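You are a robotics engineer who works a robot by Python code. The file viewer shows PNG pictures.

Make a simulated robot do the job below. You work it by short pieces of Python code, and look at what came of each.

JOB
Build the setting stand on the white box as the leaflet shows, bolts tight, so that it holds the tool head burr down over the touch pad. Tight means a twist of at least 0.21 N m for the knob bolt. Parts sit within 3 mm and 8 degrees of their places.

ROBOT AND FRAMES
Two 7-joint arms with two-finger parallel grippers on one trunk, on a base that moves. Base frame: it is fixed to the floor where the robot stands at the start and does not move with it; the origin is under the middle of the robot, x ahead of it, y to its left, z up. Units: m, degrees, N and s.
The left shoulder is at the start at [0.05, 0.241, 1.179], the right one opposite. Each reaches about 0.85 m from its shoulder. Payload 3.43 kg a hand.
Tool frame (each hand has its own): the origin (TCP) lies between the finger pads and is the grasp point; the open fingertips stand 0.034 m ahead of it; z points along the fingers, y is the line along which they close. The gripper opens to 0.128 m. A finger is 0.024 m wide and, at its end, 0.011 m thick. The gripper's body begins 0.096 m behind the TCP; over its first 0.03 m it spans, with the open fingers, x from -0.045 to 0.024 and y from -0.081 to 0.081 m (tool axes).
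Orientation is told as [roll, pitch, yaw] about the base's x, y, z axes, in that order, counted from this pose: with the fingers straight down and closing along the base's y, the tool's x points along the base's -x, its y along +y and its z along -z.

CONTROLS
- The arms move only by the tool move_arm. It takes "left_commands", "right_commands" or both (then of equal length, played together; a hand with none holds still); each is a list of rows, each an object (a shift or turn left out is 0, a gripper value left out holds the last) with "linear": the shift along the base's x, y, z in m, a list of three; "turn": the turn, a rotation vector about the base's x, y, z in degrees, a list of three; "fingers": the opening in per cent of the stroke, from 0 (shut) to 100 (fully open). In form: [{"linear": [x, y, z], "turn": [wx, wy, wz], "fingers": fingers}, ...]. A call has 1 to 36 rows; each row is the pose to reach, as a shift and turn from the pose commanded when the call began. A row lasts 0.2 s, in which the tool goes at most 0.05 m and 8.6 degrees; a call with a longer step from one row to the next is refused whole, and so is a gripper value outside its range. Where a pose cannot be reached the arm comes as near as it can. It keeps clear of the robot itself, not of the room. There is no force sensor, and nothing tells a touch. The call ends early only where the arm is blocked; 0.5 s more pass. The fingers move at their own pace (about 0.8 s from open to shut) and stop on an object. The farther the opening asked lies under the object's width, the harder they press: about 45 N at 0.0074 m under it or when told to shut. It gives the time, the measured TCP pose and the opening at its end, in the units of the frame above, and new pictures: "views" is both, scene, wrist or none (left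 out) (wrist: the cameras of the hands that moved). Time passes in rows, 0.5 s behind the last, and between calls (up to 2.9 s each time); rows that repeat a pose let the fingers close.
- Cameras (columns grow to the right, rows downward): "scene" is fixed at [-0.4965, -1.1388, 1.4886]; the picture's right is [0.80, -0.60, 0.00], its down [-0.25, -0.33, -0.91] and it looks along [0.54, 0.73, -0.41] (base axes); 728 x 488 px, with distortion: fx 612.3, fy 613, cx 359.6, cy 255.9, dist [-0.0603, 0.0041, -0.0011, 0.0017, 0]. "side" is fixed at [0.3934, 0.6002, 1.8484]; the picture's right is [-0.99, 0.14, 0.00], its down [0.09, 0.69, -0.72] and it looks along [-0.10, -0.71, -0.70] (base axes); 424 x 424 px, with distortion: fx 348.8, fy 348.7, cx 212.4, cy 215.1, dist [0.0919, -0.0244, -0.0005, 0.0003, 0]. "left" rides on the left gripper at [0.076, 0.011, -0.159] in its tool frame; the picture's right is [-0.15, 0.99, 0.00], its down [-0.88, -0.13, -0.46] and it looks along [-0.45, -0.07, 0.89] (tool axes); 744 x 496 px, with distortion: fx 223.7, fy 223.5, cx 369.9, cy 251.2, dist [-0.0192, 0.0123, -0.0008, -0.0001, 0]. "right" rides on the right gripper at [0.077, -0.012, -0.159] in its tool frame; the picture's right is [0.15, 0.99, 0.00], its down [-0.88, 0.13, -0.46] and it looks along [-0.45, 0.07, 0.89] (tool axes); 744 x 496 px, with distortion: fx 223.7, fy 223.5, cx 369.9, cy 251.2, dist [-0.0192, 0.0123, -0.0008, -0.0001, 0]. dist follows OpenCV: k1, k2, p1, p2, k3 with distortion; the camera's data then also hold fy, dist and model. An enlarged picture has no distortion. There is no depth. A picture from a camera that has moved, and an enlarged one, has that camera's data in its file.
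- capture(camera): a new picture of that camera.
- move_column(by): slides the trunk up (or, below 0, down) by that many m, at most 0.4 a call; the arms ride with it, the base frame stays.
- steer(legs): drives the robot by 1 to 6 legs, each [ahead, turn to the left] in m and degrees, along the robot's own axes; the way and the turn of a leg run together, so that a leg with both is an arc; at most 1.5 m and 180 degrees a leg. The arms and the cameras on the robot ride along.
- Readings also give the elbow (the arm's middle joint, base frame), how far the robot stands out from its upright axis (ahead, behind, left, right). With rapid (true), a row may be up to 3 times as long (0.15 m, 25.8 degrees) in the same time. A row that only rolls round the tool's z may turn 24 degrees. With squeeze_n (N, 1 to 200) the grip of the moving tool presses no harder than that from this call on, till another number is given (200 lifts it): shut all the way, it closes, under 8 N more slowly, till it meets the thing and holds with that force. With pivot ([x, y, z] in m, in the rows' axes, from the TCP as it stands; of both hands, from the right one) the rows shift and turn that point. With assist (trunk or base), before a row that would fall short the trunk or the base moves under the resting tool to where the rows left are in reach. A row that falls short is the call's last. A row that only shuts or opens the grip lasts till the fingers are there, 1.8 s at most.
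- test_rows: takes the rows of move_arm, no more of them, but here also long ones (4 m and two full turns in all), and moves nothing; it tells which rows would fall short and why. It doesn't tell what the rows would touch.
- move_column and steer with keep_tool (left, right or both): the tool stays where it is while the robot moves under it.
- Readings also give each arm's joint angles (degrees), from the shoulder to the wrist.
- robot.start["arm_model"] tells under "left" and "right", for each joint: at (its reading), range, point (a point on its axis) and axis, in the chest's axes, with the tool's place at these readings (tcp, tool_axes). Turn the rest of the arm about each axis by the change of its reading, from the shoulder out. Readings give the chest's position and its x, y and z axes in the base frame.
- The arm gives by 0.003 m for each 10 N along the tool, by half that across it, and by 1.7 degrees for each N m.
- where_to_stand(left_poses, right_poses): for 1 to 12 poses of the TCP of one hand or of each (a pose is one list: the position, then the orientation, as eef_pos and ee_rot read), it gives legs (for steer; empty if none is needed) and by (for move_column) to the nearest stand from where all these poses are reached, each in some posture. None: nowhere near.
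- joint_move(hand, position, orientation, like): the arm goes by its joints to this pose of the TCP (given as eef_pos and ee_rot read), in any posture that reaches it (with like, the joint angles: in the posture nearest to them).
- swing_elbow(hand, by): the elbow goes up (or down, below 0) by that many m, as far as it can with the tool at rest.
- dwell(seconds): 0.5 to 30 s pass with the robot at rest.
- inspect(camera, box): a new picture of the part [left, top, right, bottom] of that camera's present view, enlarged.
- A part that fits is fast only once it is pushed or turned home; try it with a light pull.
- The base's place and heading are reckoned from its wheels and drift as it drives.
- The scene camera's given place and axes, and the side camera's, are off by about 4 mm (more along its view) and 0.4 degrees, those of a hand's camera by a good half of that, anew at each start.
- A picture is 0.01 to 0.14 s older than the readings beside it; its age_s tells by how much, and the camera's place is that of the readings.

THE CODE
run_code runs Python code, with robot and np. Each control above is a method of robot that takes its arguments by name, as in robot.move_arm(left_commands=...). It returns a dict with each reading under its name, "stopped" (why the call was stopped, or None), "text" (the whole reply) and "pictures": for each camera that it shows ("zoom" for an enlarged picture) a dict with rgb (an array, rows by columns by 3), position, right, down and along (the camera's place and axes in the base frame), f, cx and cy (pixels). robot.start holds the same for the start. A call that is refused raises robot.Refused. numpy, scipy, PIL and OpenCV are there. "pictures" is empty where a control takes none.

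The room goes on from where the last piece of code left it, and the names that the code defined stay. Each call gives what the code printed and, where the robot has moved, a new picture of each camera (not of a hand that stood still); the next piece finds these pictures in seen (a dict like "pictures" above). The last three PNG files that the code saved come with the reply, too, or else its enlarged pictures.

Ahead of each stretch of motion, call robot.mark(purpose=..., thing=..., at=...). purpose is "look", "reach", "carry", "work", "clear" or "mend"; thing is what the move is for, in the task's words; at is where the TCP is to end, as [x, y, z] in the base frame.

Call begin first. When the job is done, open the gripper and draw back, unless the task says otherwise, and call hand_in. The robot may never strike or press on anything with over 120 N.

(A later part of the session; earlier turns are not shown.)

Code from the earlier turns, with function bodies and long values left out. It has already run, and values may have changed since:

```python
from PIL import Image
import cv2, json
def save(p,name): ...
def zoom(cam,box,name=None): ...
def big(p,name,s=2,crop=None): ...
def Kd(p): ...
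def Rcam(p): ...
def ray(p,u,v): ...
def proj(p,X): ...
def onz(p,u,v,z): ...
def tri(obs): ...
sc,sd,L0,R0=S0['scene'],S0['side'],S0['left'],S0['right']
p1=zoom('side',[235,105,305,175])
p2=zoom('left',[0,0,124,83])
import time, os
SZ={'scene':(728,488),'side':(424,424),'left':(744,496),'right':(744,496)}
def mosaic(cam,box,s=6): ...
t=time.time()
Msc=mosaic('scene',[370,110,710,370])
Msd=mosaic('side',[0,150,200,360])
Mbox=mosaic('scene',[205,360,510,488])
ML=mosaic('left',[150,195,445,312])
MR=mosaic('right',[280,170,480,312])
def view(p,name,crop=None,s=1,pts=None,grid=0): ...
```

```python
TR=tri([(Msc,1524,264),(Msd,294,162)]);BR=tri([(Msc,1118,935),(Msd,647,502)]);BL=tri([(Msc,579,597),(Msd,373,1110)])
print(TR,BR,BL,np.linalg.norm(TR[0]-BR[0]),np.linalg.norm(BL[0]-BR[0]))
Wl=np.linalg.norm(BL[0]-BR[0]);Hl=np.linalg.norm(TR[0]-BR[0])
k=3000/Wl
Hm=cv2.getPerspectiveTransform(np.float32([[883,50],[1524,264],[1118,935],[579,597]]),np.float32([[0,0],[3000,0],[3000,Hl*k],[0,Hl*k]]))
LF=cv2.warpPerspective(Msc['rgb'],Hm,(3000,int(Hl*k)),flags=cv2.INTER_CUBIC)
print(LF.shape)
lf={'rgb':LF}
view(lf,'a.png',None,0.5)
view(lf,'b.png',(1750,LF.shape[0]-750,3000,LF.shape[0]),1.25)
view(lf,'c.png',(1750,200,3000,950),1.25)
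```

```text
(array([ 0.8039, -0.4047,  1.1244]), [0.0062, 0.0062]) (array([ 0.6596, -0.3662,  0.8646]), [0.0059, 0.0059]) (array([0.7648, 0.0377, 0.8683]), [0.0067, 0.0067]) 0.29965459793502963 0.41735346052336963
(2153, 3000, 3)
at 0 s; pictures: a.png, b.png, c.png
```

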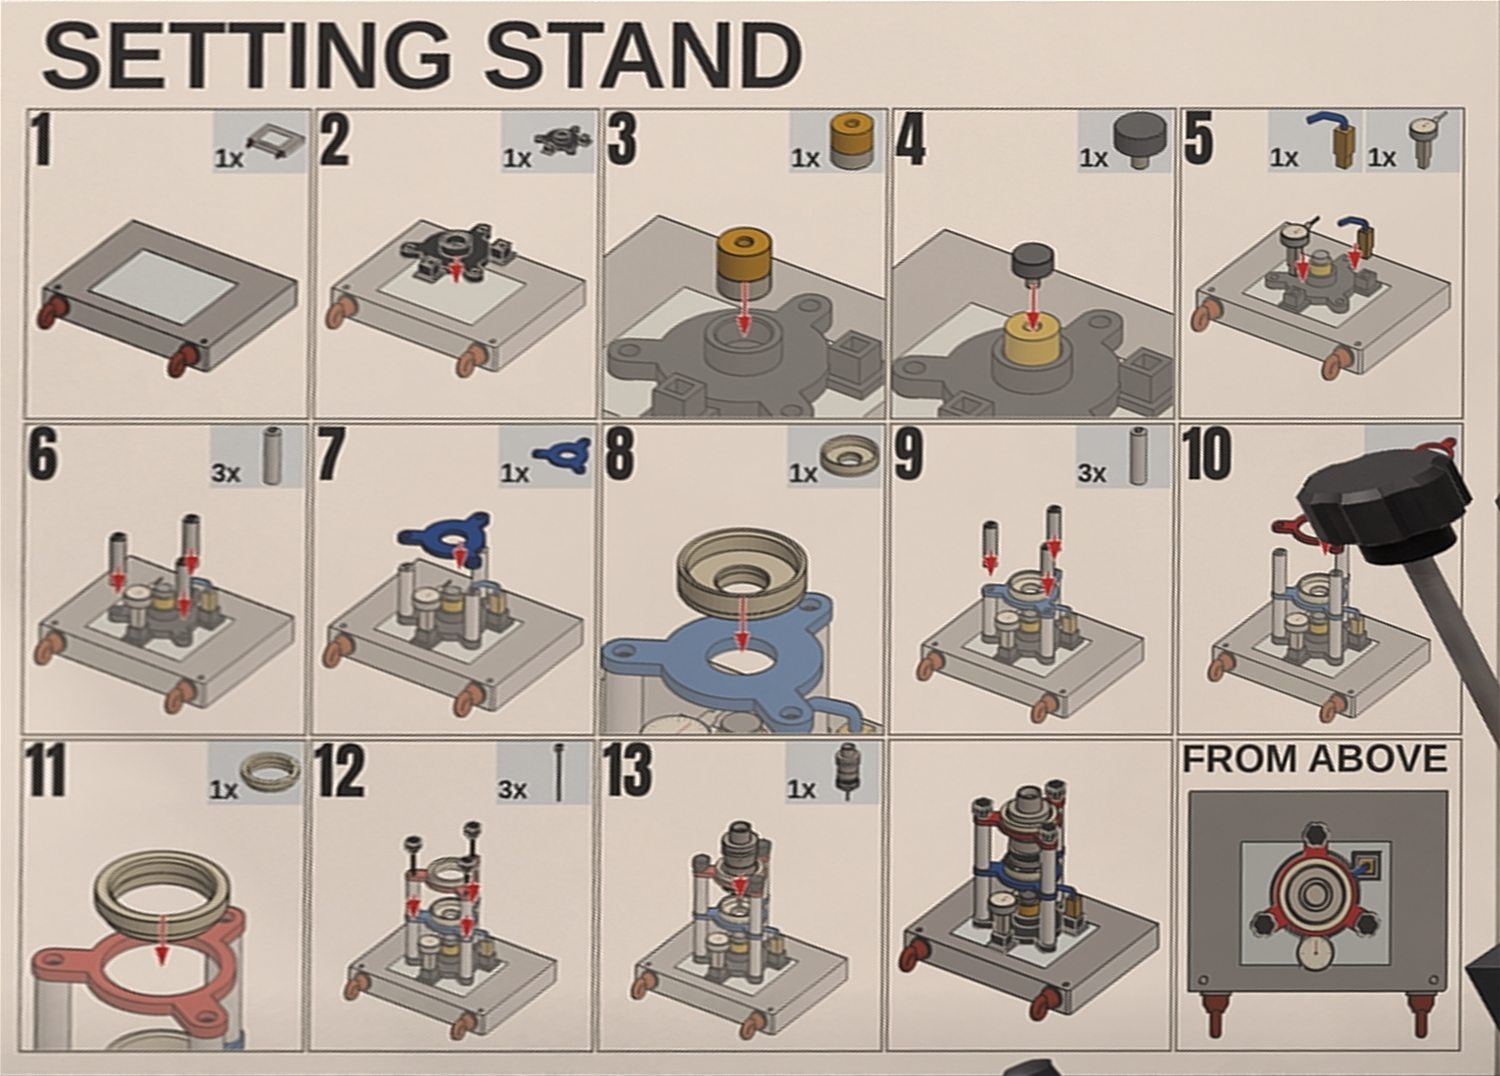

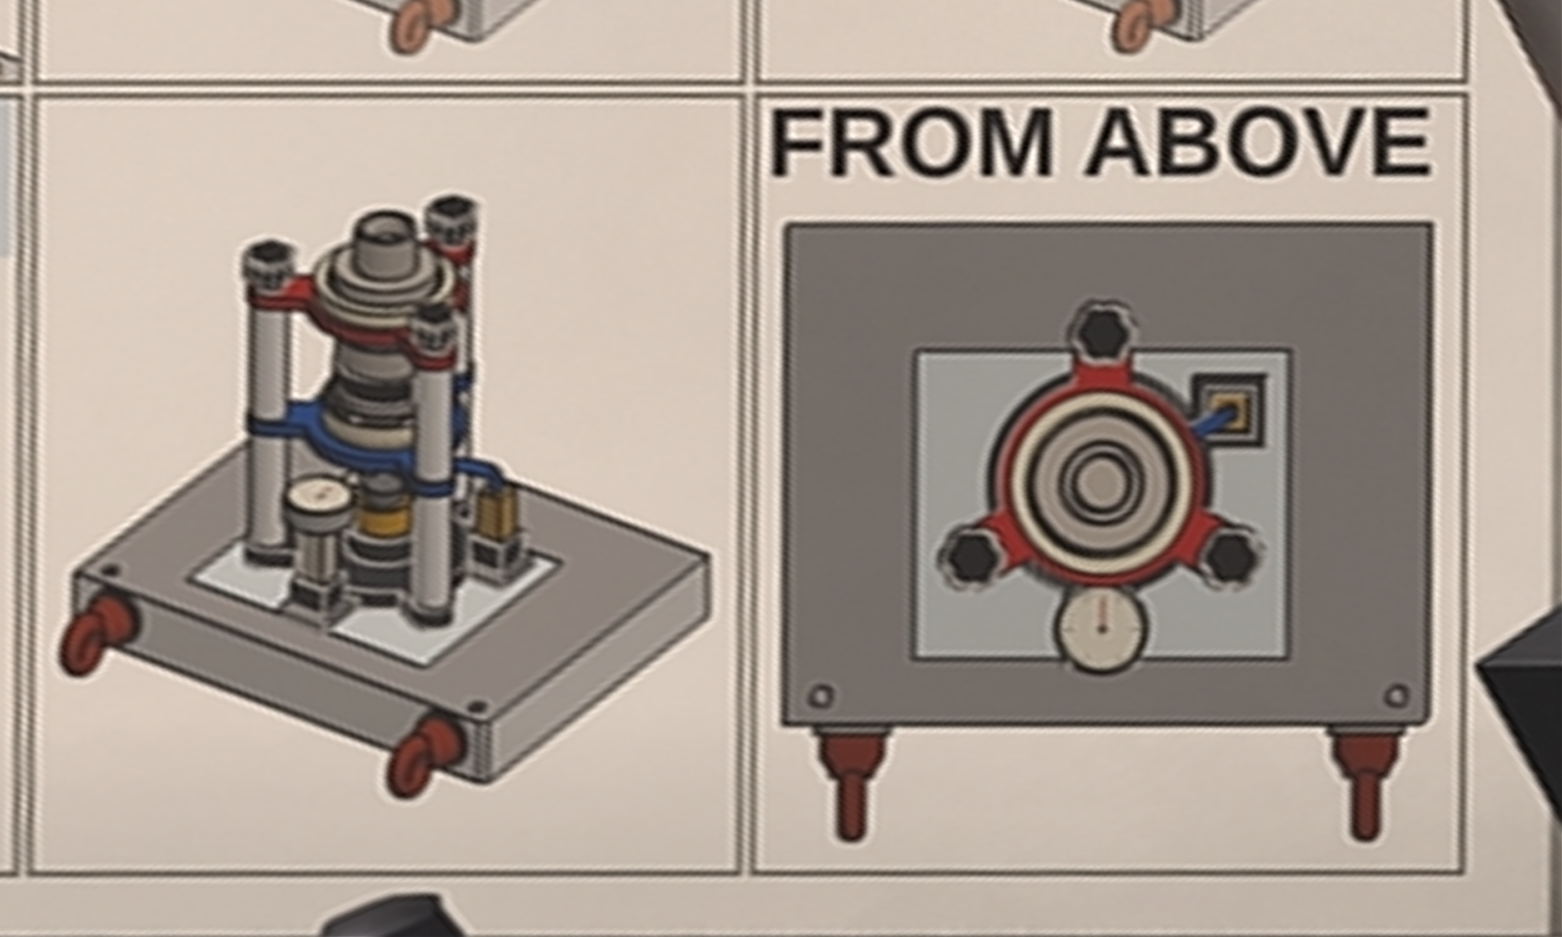

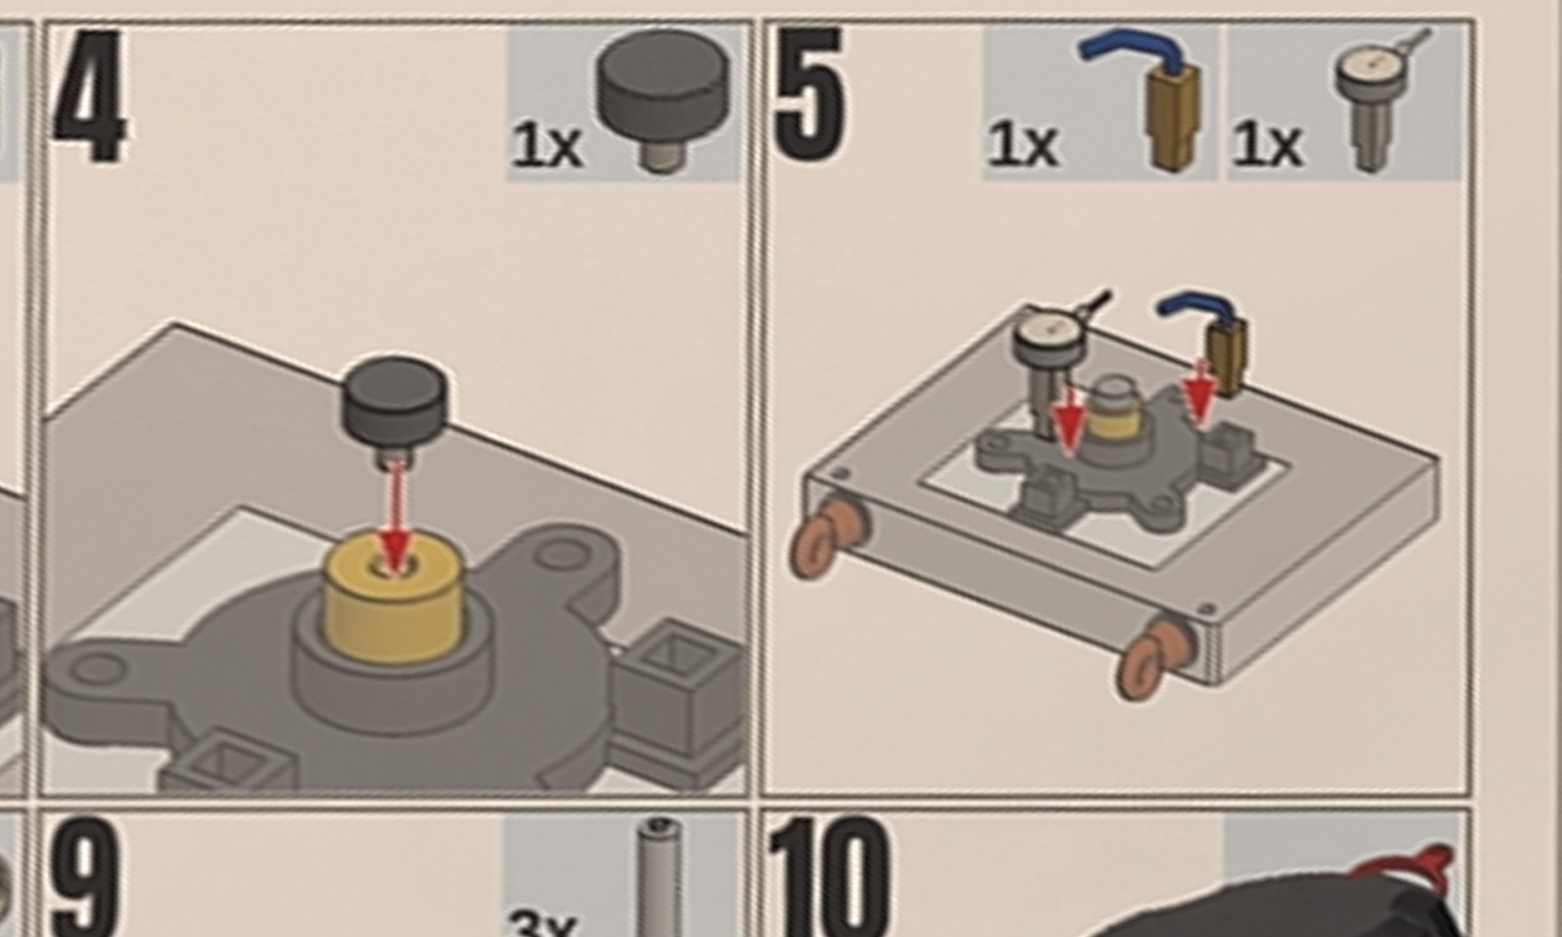

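```python
from scipy.optimize import least_squares
from scipy.spatial.transform import Rotation as Rot
from scipy.ndimage import map_coordinates, gaussian_filter
obs={'sd':dict(yel=(942,279),dial=(988,567),bA=(694,536),bB=(877,481),bC=(829,623),sock=(797,530),rA=(628,742),rB=(833,678),rC=(774,847),uA=(526,989),uB=(754,909),uC=(682,1117),s1=(959,625),s2=(939,689),s3=(920,759),s4=(898,832),s5=(876,911),s6=(852,994),pad=(1034,479),burr=(1058,142),k1=(671,178),k2=(699,127),k3=(721,72),h1=(707,342),h2=(733,287),h3=(757,234),lTR=(294,162),lBR=(647,502),lBL=(373,1110)),
'R':dict(yel=(162,404),dial=(888,510),bA=(551,721),bB=(523,527),bC=(739,606),sock=(606,637),rA=(838,804),rB=(835,623),rC=(1036,697),pad=(635,368),burr=(200,358),h1=(318,744),h2=(209,707),h3=(95,668)),
'L':{k:(v[0]/0.9,v[1]/0.9) for k,v in dict(yel=(304,367),dial=(877,294),bA=(794,549),bC=(898,406),sock=(780,461),rA=(1080,561),rB=(981,399),rC=(1205,420),uB=(1277,426),uC=(1494,447),s1=(1017,336),s2=(1123,347),s3=(1227,356),s4=(1331,366),s5=(1433,376),s6=(1535,386),pad=(654,225),burr=(49,345)).items()},
'sc':dict(dial=(457,751),bC=(681,883),bA=(977,899),sock=(839,886),rA=(725,742),rB=(594,828),rC=(451,724),uA=(543,625),uB=(416,699),s1=(380,634),s2=(329,598),s3=(281,564),s4=(236,530),s5=(192,499),s6=(149,470),burr=(923,807),k1=(1277,537),k2=(1374,583),k3=(1511,637),h1=(1222,877),h2=(1324,936),lTR=(1524,264),lBR=(1118,935),lBL=(579,597))}
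PIC={'sd':Msd,'R':MR,'L':ML,'sc':Msc}
def corr(p,c):
    # c: translation (cam axes) and rotation vector (cam axes)
    R=Rcam(p); q=dict(p); q['position']=np.array(p['position'])+R@c[:3]; R2=R@Rot.from_rotvec(c[3:6]).as_matrix()
    q['right'],q['down'],q['along']=R2.T; return q
def pj(p,X):
    X=np.atleast_2d(X); Xc=(X-p['position'])@Rcam(p)
    return np.c_[p['f']*Xc[:,0]/Xc[:,2]+p['cx'],p['f']*Xc[:,1]/Xc[:,2]+p['cy']]
names=sorted({k for o in obs.values() for k in o})
X0=np.array([tri([(PIC[c],*obs[c][n]) for c in obs if n in obs[c]])[0] for n in names])
cams=list(obs)
sig={'sd':[.004,.004,.008,.007,.007,.007],'sc':[.004,.004,.008,.007,.007,.007],'L':[.0022]*3+[.004]*3,'R':[.0022]*3+[.004]*3}
def res(x):
    C=x[:24].reshape(4,6);X=x[24:].reshape(-1,3);r=[]
    for i,c in enumerate(cams):
        q=corr(PIC[c],C[i]); ns=list(obs[c])
        r.append(((pj(q,X[[names.index(n) for n in ns]])-np.array([obs[c][n] for n in ns]))/1.0).ravel())
        r.append(C[i]/np.array(sig[c]))
    return np.concatenate(r)
s=least_squares(res,np.r_[np.zeros(24),X0.ravel()],loss='soft_l1',x_scale=0.001)
print(np.sqrt(np.mean(s.fun**2)),np.abs(s.fun).max()); C0=dict(zip(cams,s.x[:24].reshape(4,6))); print(C0)
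P0=dict(zip(names,s.x[24:].reshape(-1,3)))
for n in names: print(n,P0[n])
```

```text
0.7425214175335009 5.649953390309065
{'sd': array([ 0.0002,  0.0032,  0.0023,  0.0011, -0.0001,  0.0027]), 'R': array([-0.0006, -0.0001, -0.0009, -0.0006,  0.0026,  0.0031]), 'L': array([ 0.0003, -0.0003,  0.0002, -0.0034,  0.0018,  0.0014]), 'sc': array([ 0.0016, -0.0013,  0.0012, -0.01  , -0.0033,  0.0046])}
bA [ 0.6234 -0.3267  0.8631]
bB [ 0.5096 -0.3579  0.8637]
bC [ 0.5391 -0.2437  0.863 ]
burr [ 0.3742 -0.4829  1.0255]
dial [ 0.4392 -0.2107  0.936 ]
h1 [ 0.6108 -0.4425  0.9197]
h2 [ 0.5966 -0.4953  0.9197]
h3 [ 0.5821 -0.5484  0.9203]
k1 [ 0.6084 -0.4438  1.0542]
k2 [ 0.5941 -0.4924  1.0543]
k3 [ 0.5835 -0.5506  1.0547]
lBL [0.7645 0.0342 0.8534]
lBR [ 0.6577 -0.3704  0.8534]
lTR [ 0.8025 -0.4081  1.1137]
pad [ 0.4098 -0.322   0.8886]
rA [ 0.6503 -0.1653  0.8706]
rB [ 0.5365 -0.1962  0.8712]
rC [ 0.5657 -0.0817  0.8725]
s1 [ 0.4552 -0.1477  0.9622]
s2 [ 0.4669 -0.1044  0.9624]
s3 [ 0.478  -0.0612  0.9622]
s4 [ 0.4896 -0.018   0.9627]
s5 [0.5009 0.0253 0.9626]
s6 [0.5122 0.0686 0.9627]
sock [ 0.5568 -0.3092  0.8795]
uA [ 0.6906 -0.0133  0.8703]
uB [ 0.5766 -0.0452  0.8704]
uC [0.6072 0.0688 0.8703]
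yel [ 0.4614 -0.5294  0.881 ]
at 0 s; pictures: none, as the robot has not moved
```

```python
Q={c:corr(PIC[c],C0[c]) for c in cams}
def ortho(p,c,z,half,res=0.0002,ang=0):
    # plan view: picture right = -y' , up = +x' (turned by ang)
    hx,hy=(half,half) if np.isscalar(half) else half
    n,m=int(2*hy/res),int(2*hx/res)
    a=np.radians(ang); ex=np.array([np.cos(a),np.sin(a),0]); ey=np.array([-np.sin(a),np.cos(a),0])
    J,I=np.meshgrid(np.arange(n),np.arange(m))
    X=np.array([c[0],c[1],z])+(-(I-m/2)*res)[...,None]*ex+(-(J-n/2)*res)[...,None]*ey
    uv=(pj(p,X.reshape(-1,3)) if 'dist' not in p else proj(p,X.reshape(-1,3))).reshape(m,n,2).astype(np.float32)
    return cv2.remap(np.asarray(p['rgb']).astype(np.uint8),uv[...,0],uv[...,1],cv2.INTER_CUBIC)
def gridon(im,res,step=0.01,col=(0,255,0)):
    im=im.copy(); h,w=im.shape[:2]; k=step/res; ov=im.copy()
    for i in range(-50,51):
        cv2.line(ov,(int(round(w/2+i*k)),0),(int(round(w/2+i*k)),h),col if i else (255,0,0),1); cv2.line(ov,(0,int(round(h/2+i*k))),(w,int(round(h/2+i*k))),col if i else (255,0,0),1)
    return cv2.addWeighted(im,0.7,ov,0.3,0)
def gam(im,g=0.6): return (255*(im/255.)**g).astype(np.uint8)
cb=(P0['bA']+P0['bB']+P0['bC'])/3; print(cb)
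TA=-14.75
ims=[gridon(gam(ortho(Q[c],cb,z,0.09,0.00025,TA)),0.00025) for z in (0.863,0.88) for c in ('sd','R')]
Image.fromarray(np.vstack([np.hstack(ims[:2]),np.hstack(ims[2:])])).save('a.png')
view({'rgb':gam(Msc['rgb'])},'b.png',(380,690,1100,1150),2)
view({'rgb':gam(Msc['rgb'])},'c.png',(740,780,1400,1400),2)
```

```text
[ 0.5574 -0.3094  0.8633]
at 0 s; pictures: a.png, b.png, c.png
```

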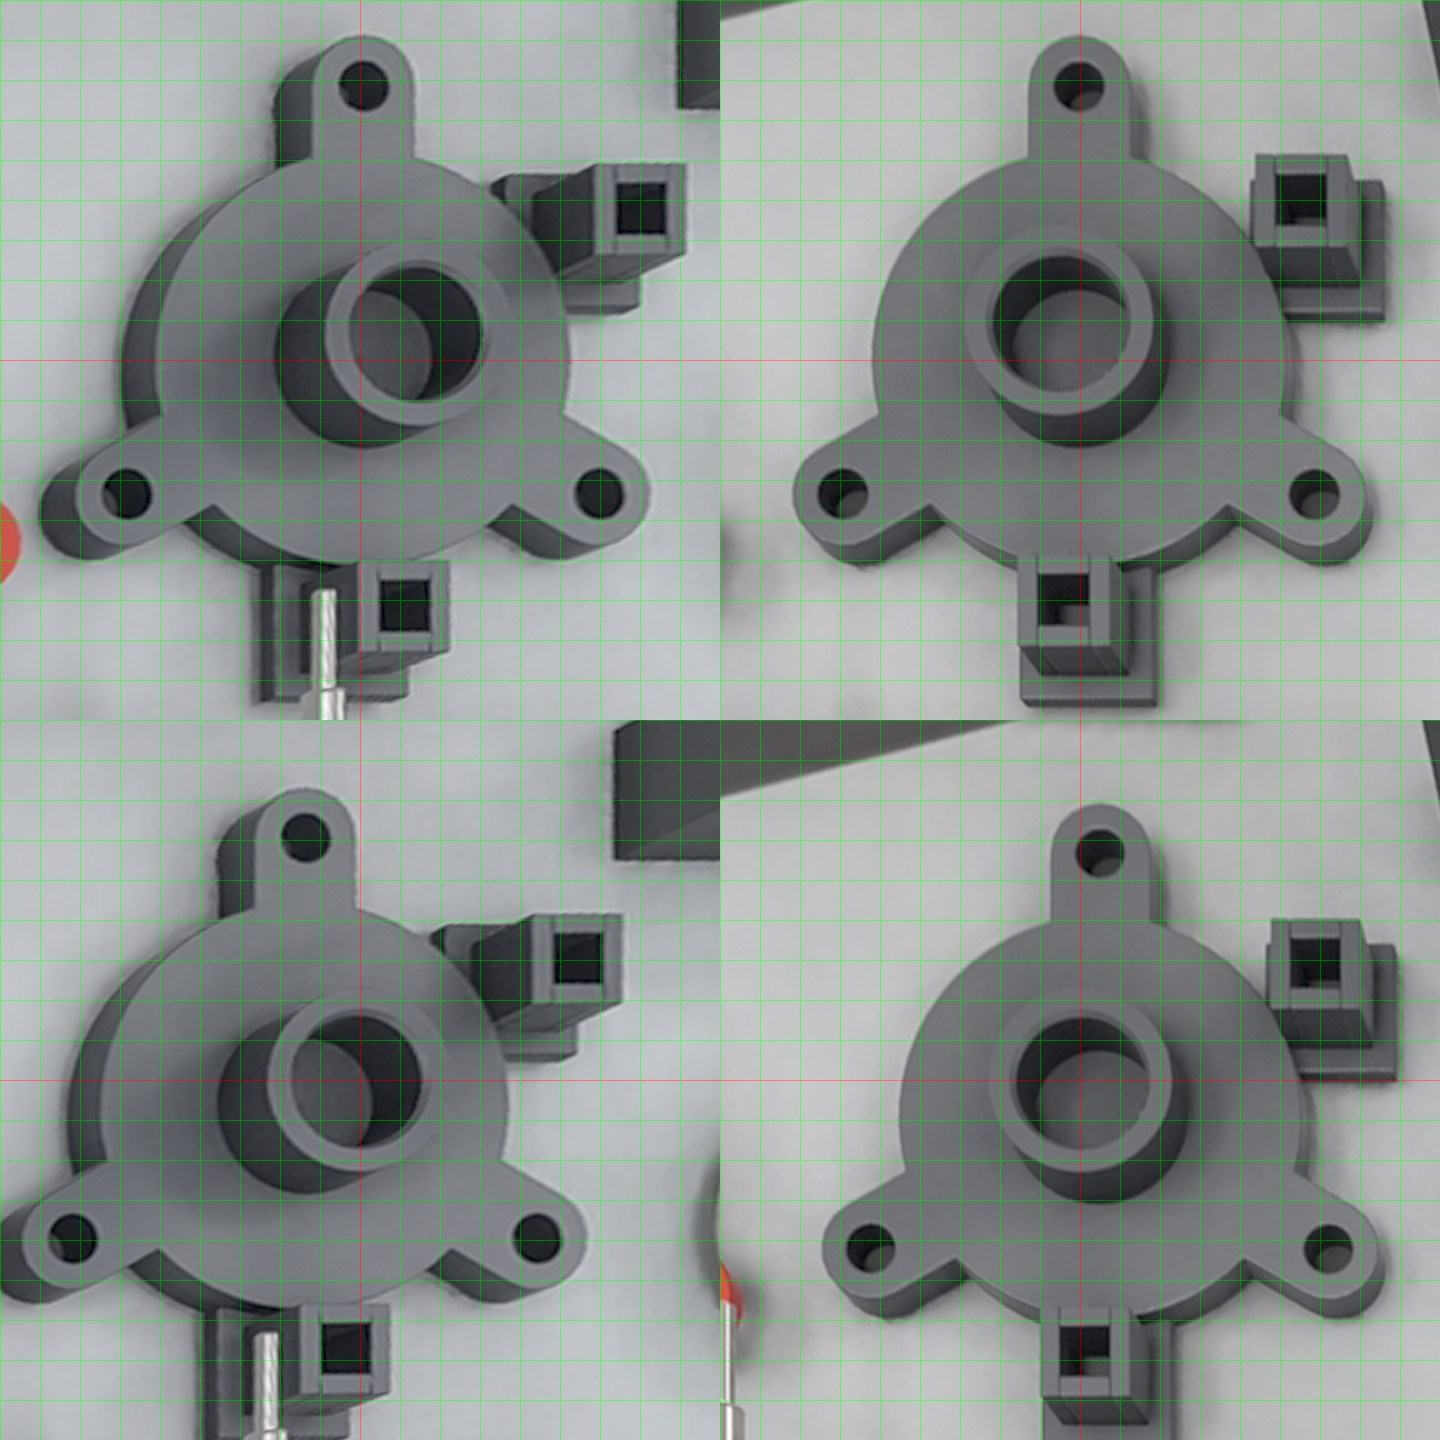

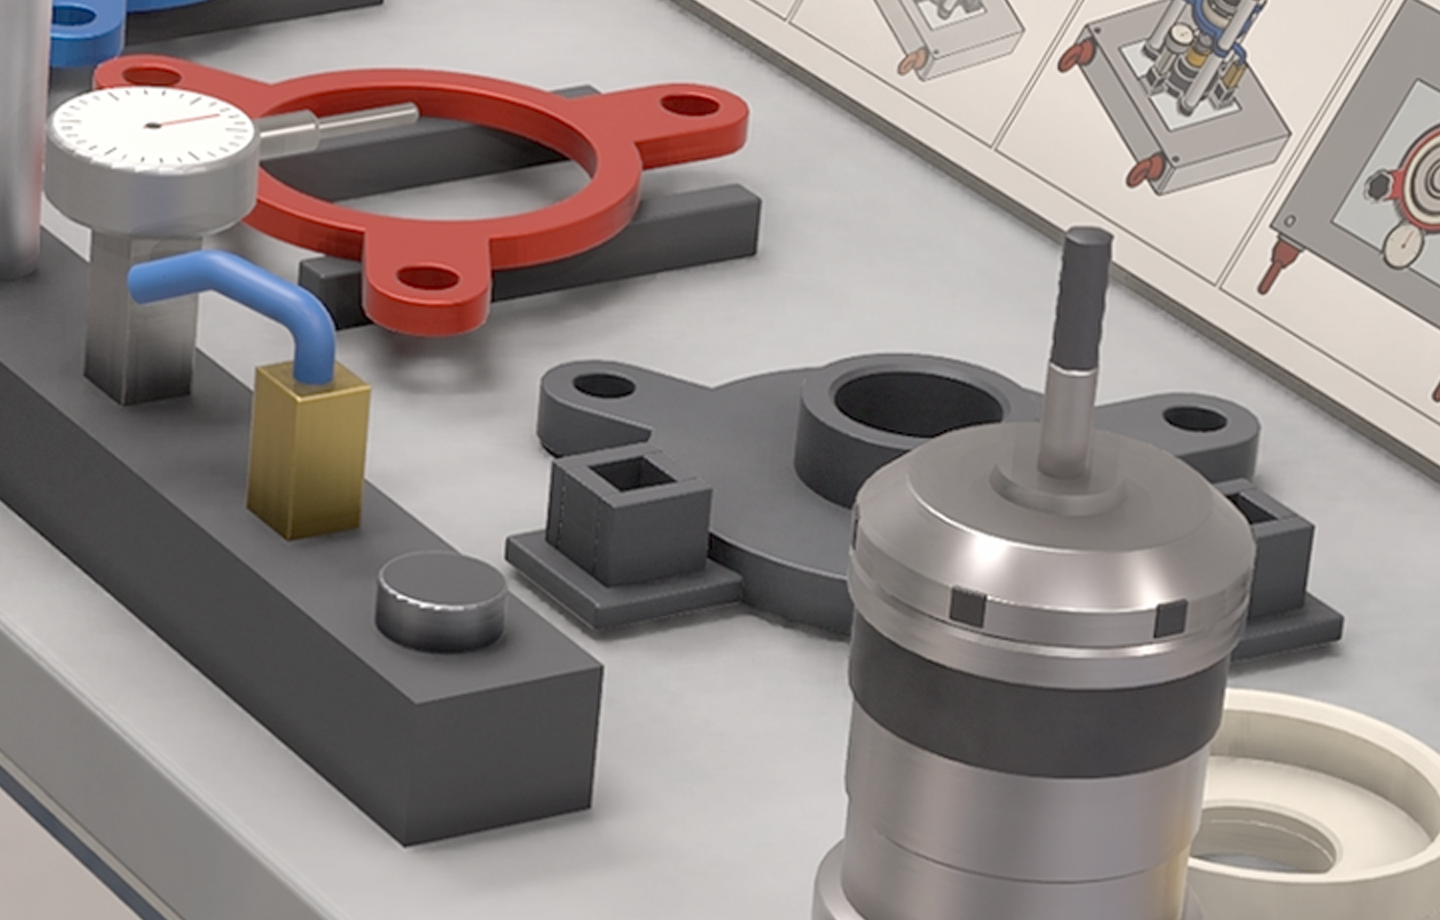

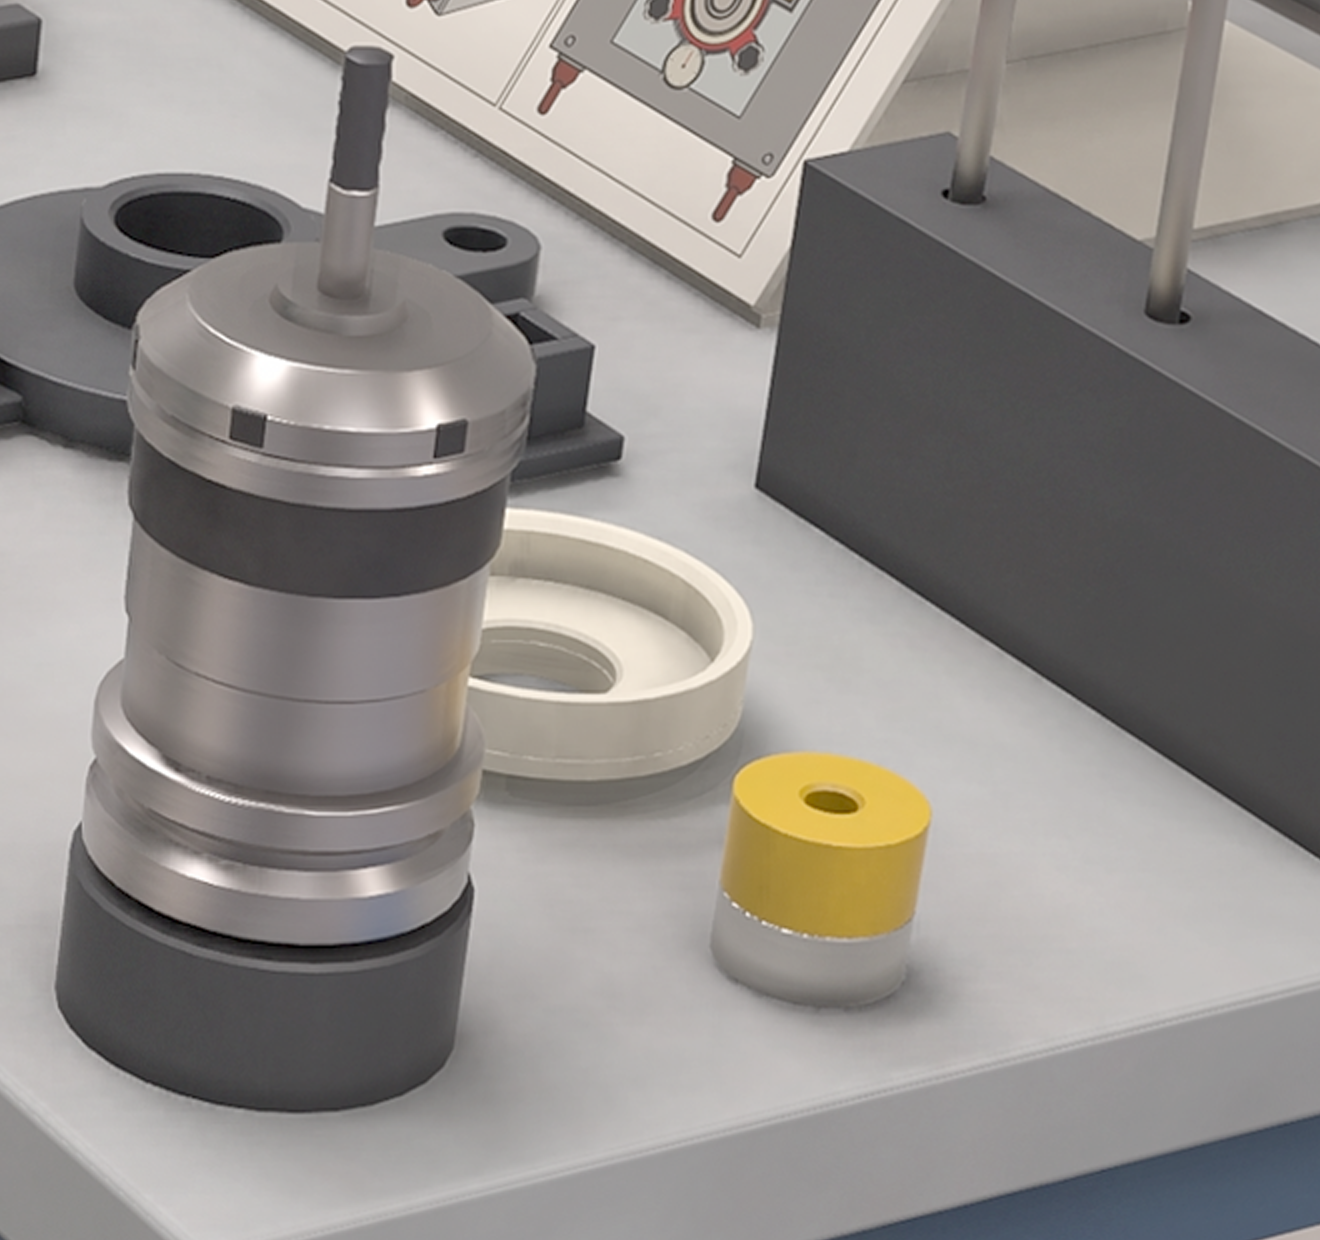

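```python
def elev(p,c,zr,half,res=0.0002,grid=0.01,g=0.6):
    c=np.array(c,float); d=c[:2]-np.array(p['position'])[:2]; d/=np.linalg.norm(d); ex=np.array([d[1],-d[0],0])
    n=int(2*half/res); m=int((zr[1]-zr[0])/res)
    J,I=np.meshgrid(np.arange(n),np.arange(m))
    X=np.array([c[0],c[1],zr[1]])+((J-n/2)*res)[...,None]*ex+(-I*res)[...,None]*np.array([0,0,1.])
    uv=pj(p,X.reshape(-1,3)).reshape(m,n,2).astype(np.float32)
    im=gam(cv2.remap(np.asarray(p['rgb']).astype(np.uint8),uv[...,0],uv[...,1],cv2.INTER_CUBIC),g)
    if grid:
        ov=im.copy()
        for i in range(-30,31): cv2.line(ov,(int(round(n/2+i*grid/res)),0),(int(round(n/2+i*grid/res)),m),(0,255,0) if i else (255,0,0),1)
        for z in np.arange(np.ceil(zr[0]/grid)*grid,zr[1],grid):
            y=int(round((zr[1]-z)/res)); cv2.line(ov,(0,y),(n,y),(0,255,0),1)
        im=cv2.addWeighted(im,0.7,ov,0.3,0)
        for z in np.arange(np.ceil(zr[0]/grid)*grid,zr[1],grid):
            cv2.putText(im,'%d'%round(z*1000),(2,int(round((zr[1]-z)/res))-2),cv2.FONT_HERSHEY_SIMPLEX,0.4,(255,0,0),1,cv2.LINE_AA)
    return im
def hs(ims):
    h=max(i.shape[0] for i in ims); return np.hstack([np.pad(i,((0,h-i.shape[0]),(0,4),(0,0))) for i in ims])
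def vs(ims):
    w=max(i.shape[1] for i in ims); return np.vstack([np.pad(i,((0,4),(0,w-i.shape[1]),(0,0))) for i in ims])
def out(im,n): Image.fromarray(im).save(n)
out(hs([elev(Q['sc'],P0['burr'],(0.83,1.04),0.045),elev(Q['sd'],P0['burr'],(0.83,1.04),0.045),elev(Q['sc'],P0['k3'],(0.86,1.07),0.025),elev(Q['sc'],P0['s1'],(0.83,1.04),0.025)]),'a.png')
cup=tri([(Q['sd'],900,374),(Q['R'],346,479)]); print(cup)
nz=tri([(Q['sd'],1016,509),(Q['R'],743,431),(Q['sc'],380+314/2,690+378/2)]); print(nz)
ring=onz(Q['sd'],557,325,0.868); print(ring)
out(vs([hs([elev(Q['sc'],P0['yel'],(0.835,0.9),0.025,0.00012),elev(Q['sc'],P0['pad'],(0.85,0.915),0.025,0.00012),elev(Q['sc'],nz[0],(0.87,0.935),0.04,0.00012)]),
 hs([elev(Q['sc'],P0['dial'],(0.87,0.95),0.05,0.00015),elev(Q['sc'],cup[0],(0.83,0.90),0.05,0.00015)])]),'b.png')
out(vs([hs([elev(Q['sc'],ring,(0.83,0.90),0.055,0.00015),elev(Q['sd'],ring,(0.82,0.91),0.055,0.00015)]),hs([gridon(gam(ortho(Q['R'],cup[0],cup[0][2],0.045,0.00015,TA),1.5),0.00015),gridon(gam(ortho(Q['sd'],ring,ring[2],0.05,0.00015,TA),1.5),0.00015)])]),'c.png')
```

```text
(array([ 0.4918, -0.4451,  0.8734]), [0.0009, 0.0009])
(array([ 0.4217, -0.275 ,  0.9112]), [0.0012, 0.0016, 0.0016])
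[ 0.7264 -0.534   0.868 ]
at 0 s; pictures: a.png, b.png, c.png
```

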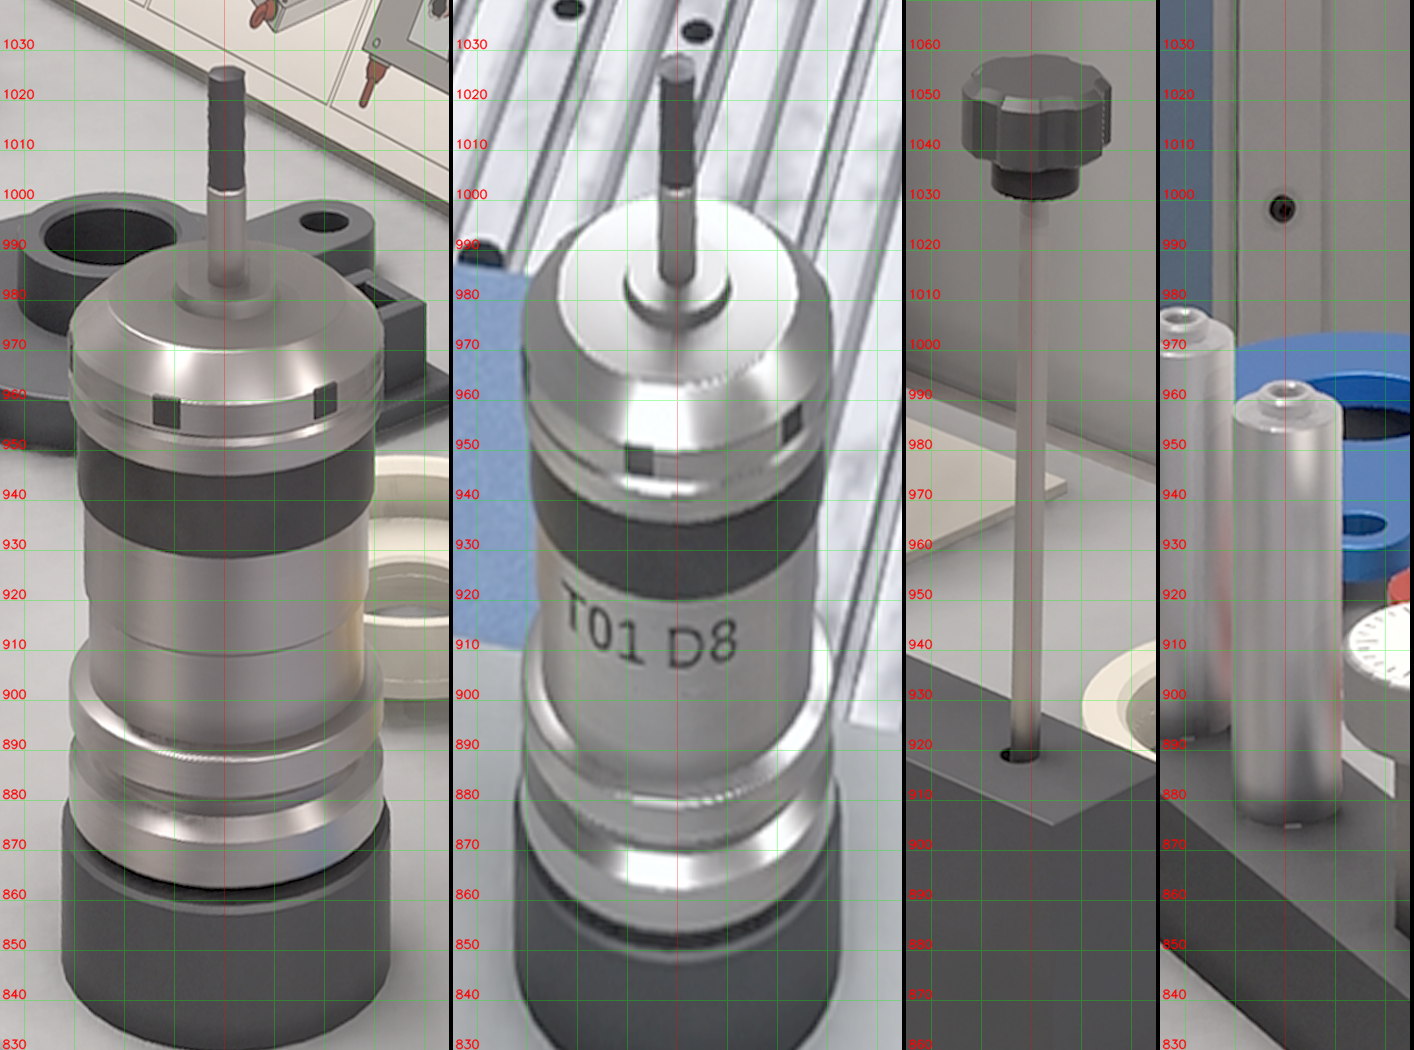

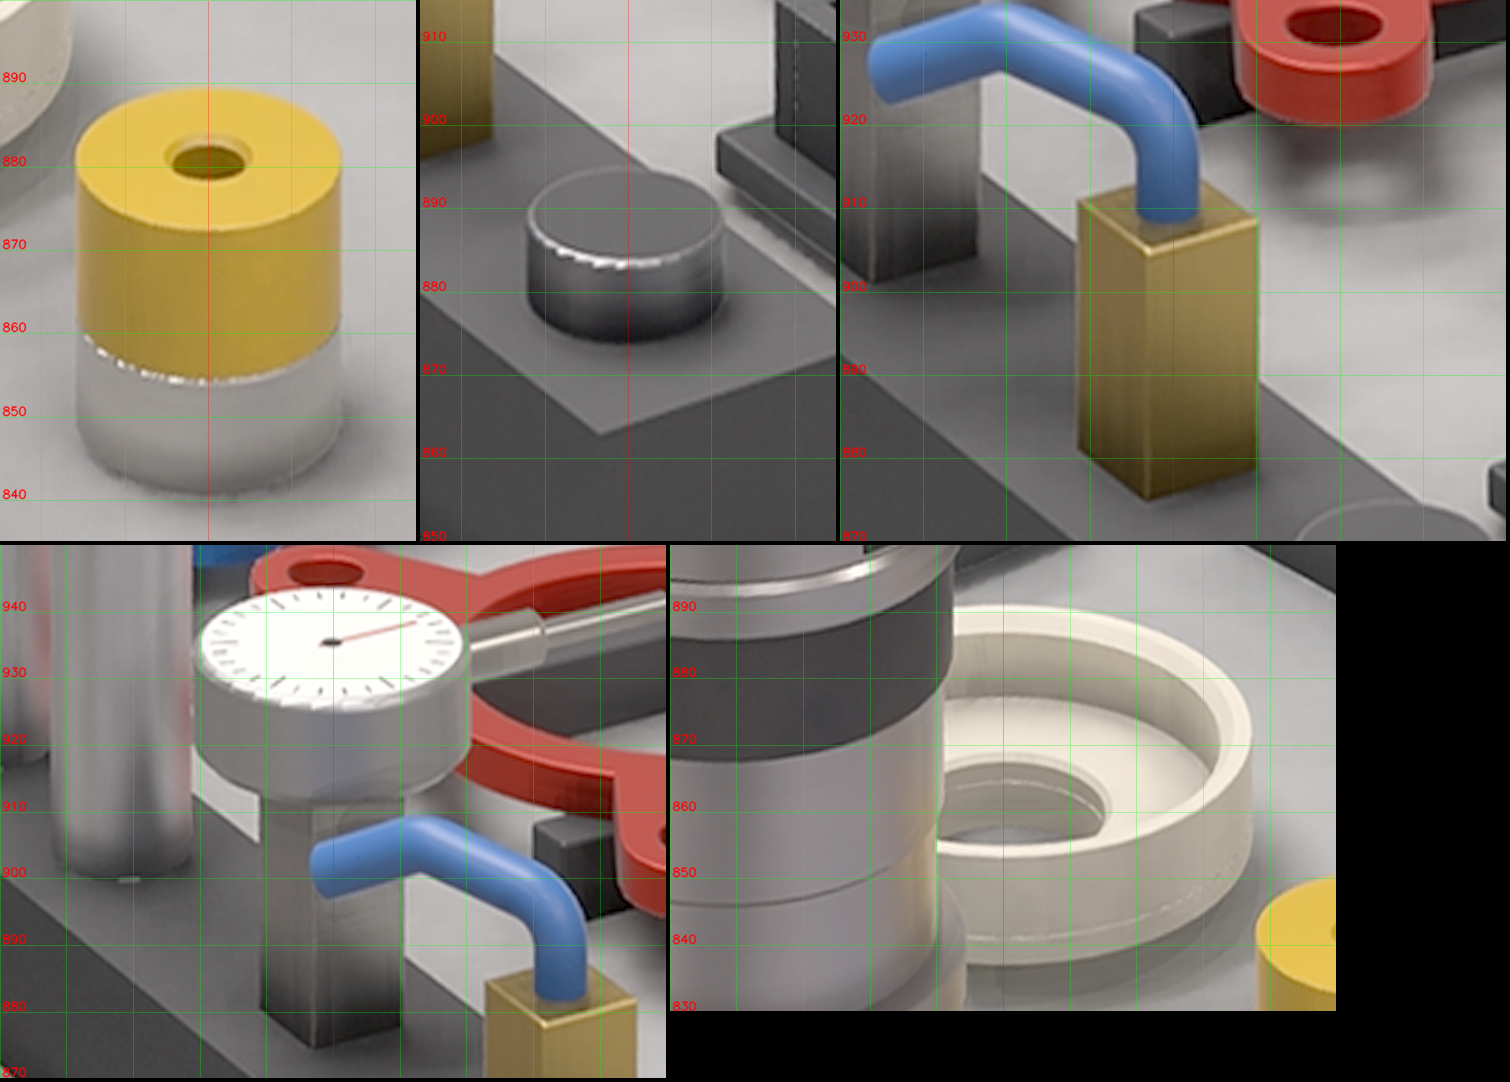

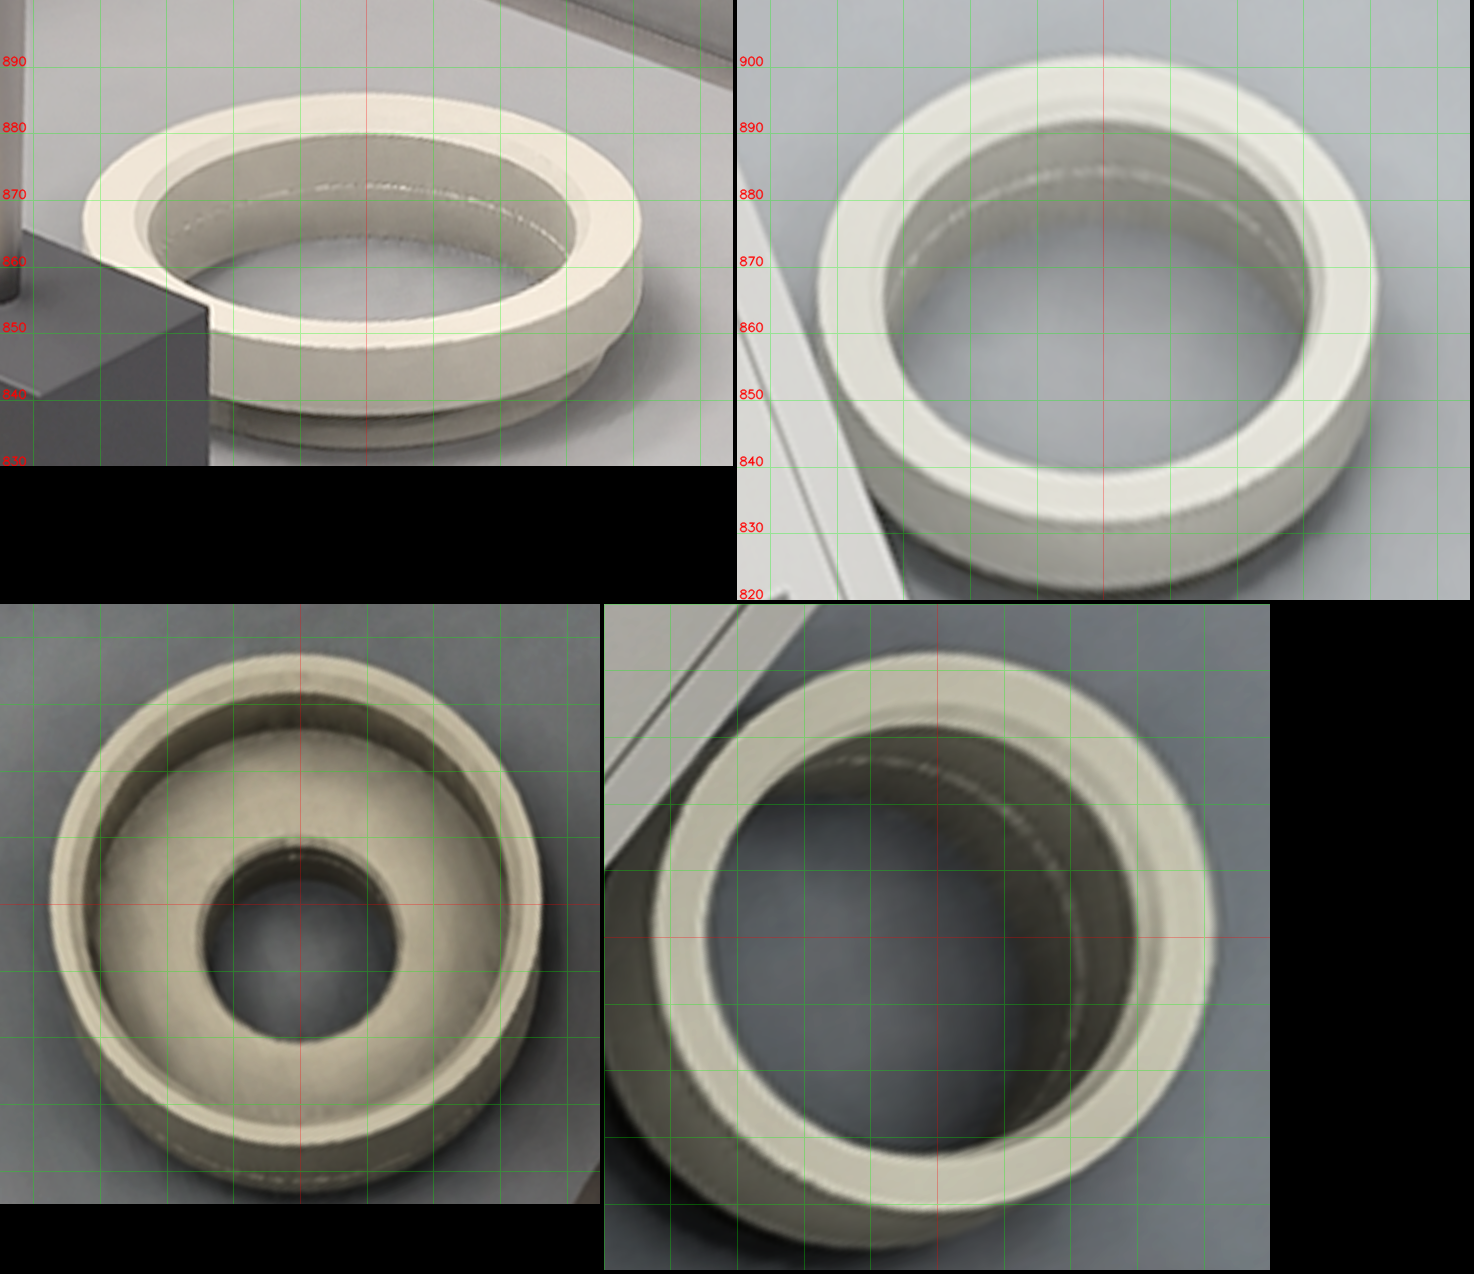

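```python
a_=np.radians(TA); RT=np.array([[np.cos(a_),-np.sin(a_),0],[np.sin(a_),np.cos(a_),0],[0,0,1]])
def T_(X): return np.asarray(X)@RT   # world -> table axes
zs=zoom('side',[235,105,305,175]); zs=corr(zs,C0['sd']); Qb=corr(Mbox,C0['sc'])
h2=tri([(zs,521/2.5,832/2.5),(Qb,1034/.85,119.5/.85)]); c2=tri([(zs,457/2.5,857/2.5),(Qb,1067/.85,84/.85)])
print(h2,c2)
zb=0.965
for n,uv in dict(h1=(108,355),h2=(1034,119.5),c2=(1067,84),e1=(60,335),e2=(46,351),e3=(121,647),e4=(1515,638)).items(): print(n,T_(onz(Qb,uv[0]/.85,uv[1]/.85,zb)))
p1=zoom('right',[380,0,620,160]); big(p1,'a.png',2)
p2=zoom('side',[220,280,364,424]); big(p2,'b.png',2.5)
p3=zoom('left',[270,0,490,147]); big(p3,'c.png',2)
print('slot table',tri([(corr(L0,C0['L']),973/1488*250,519/1000*168),(corr(R0,C0['R']),150+939/1488*250,331/1000*168)]))
```

```text
(array([-0.0204, -0.6105,  0.9603]), [0.0005, 0.0005]) (array([-0.0002, -0.6023,  0.9591]), [0.0001, 0.0001])
h1 [-0.1266 -0.6006  0.965 ]
h2 [ 0.1334 -0.6012  0.965 ]
c2 [ 0.1495 -0.5897  0.965 ]
e1 [-0.1366 -0.5884  0.965 ]
e2 [-0.141  -0.5932  0.965 ]
e3 [-0.1414 -0.6983  0.965 ]
e4 [ 0.1499 -0.8134  0.965 ]
slot table (array([ 0.0211, -0.5952,  0.6398]), [0.0025, 0.0025])
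at 0 s; pictures: a.png, b.png, c.png
```

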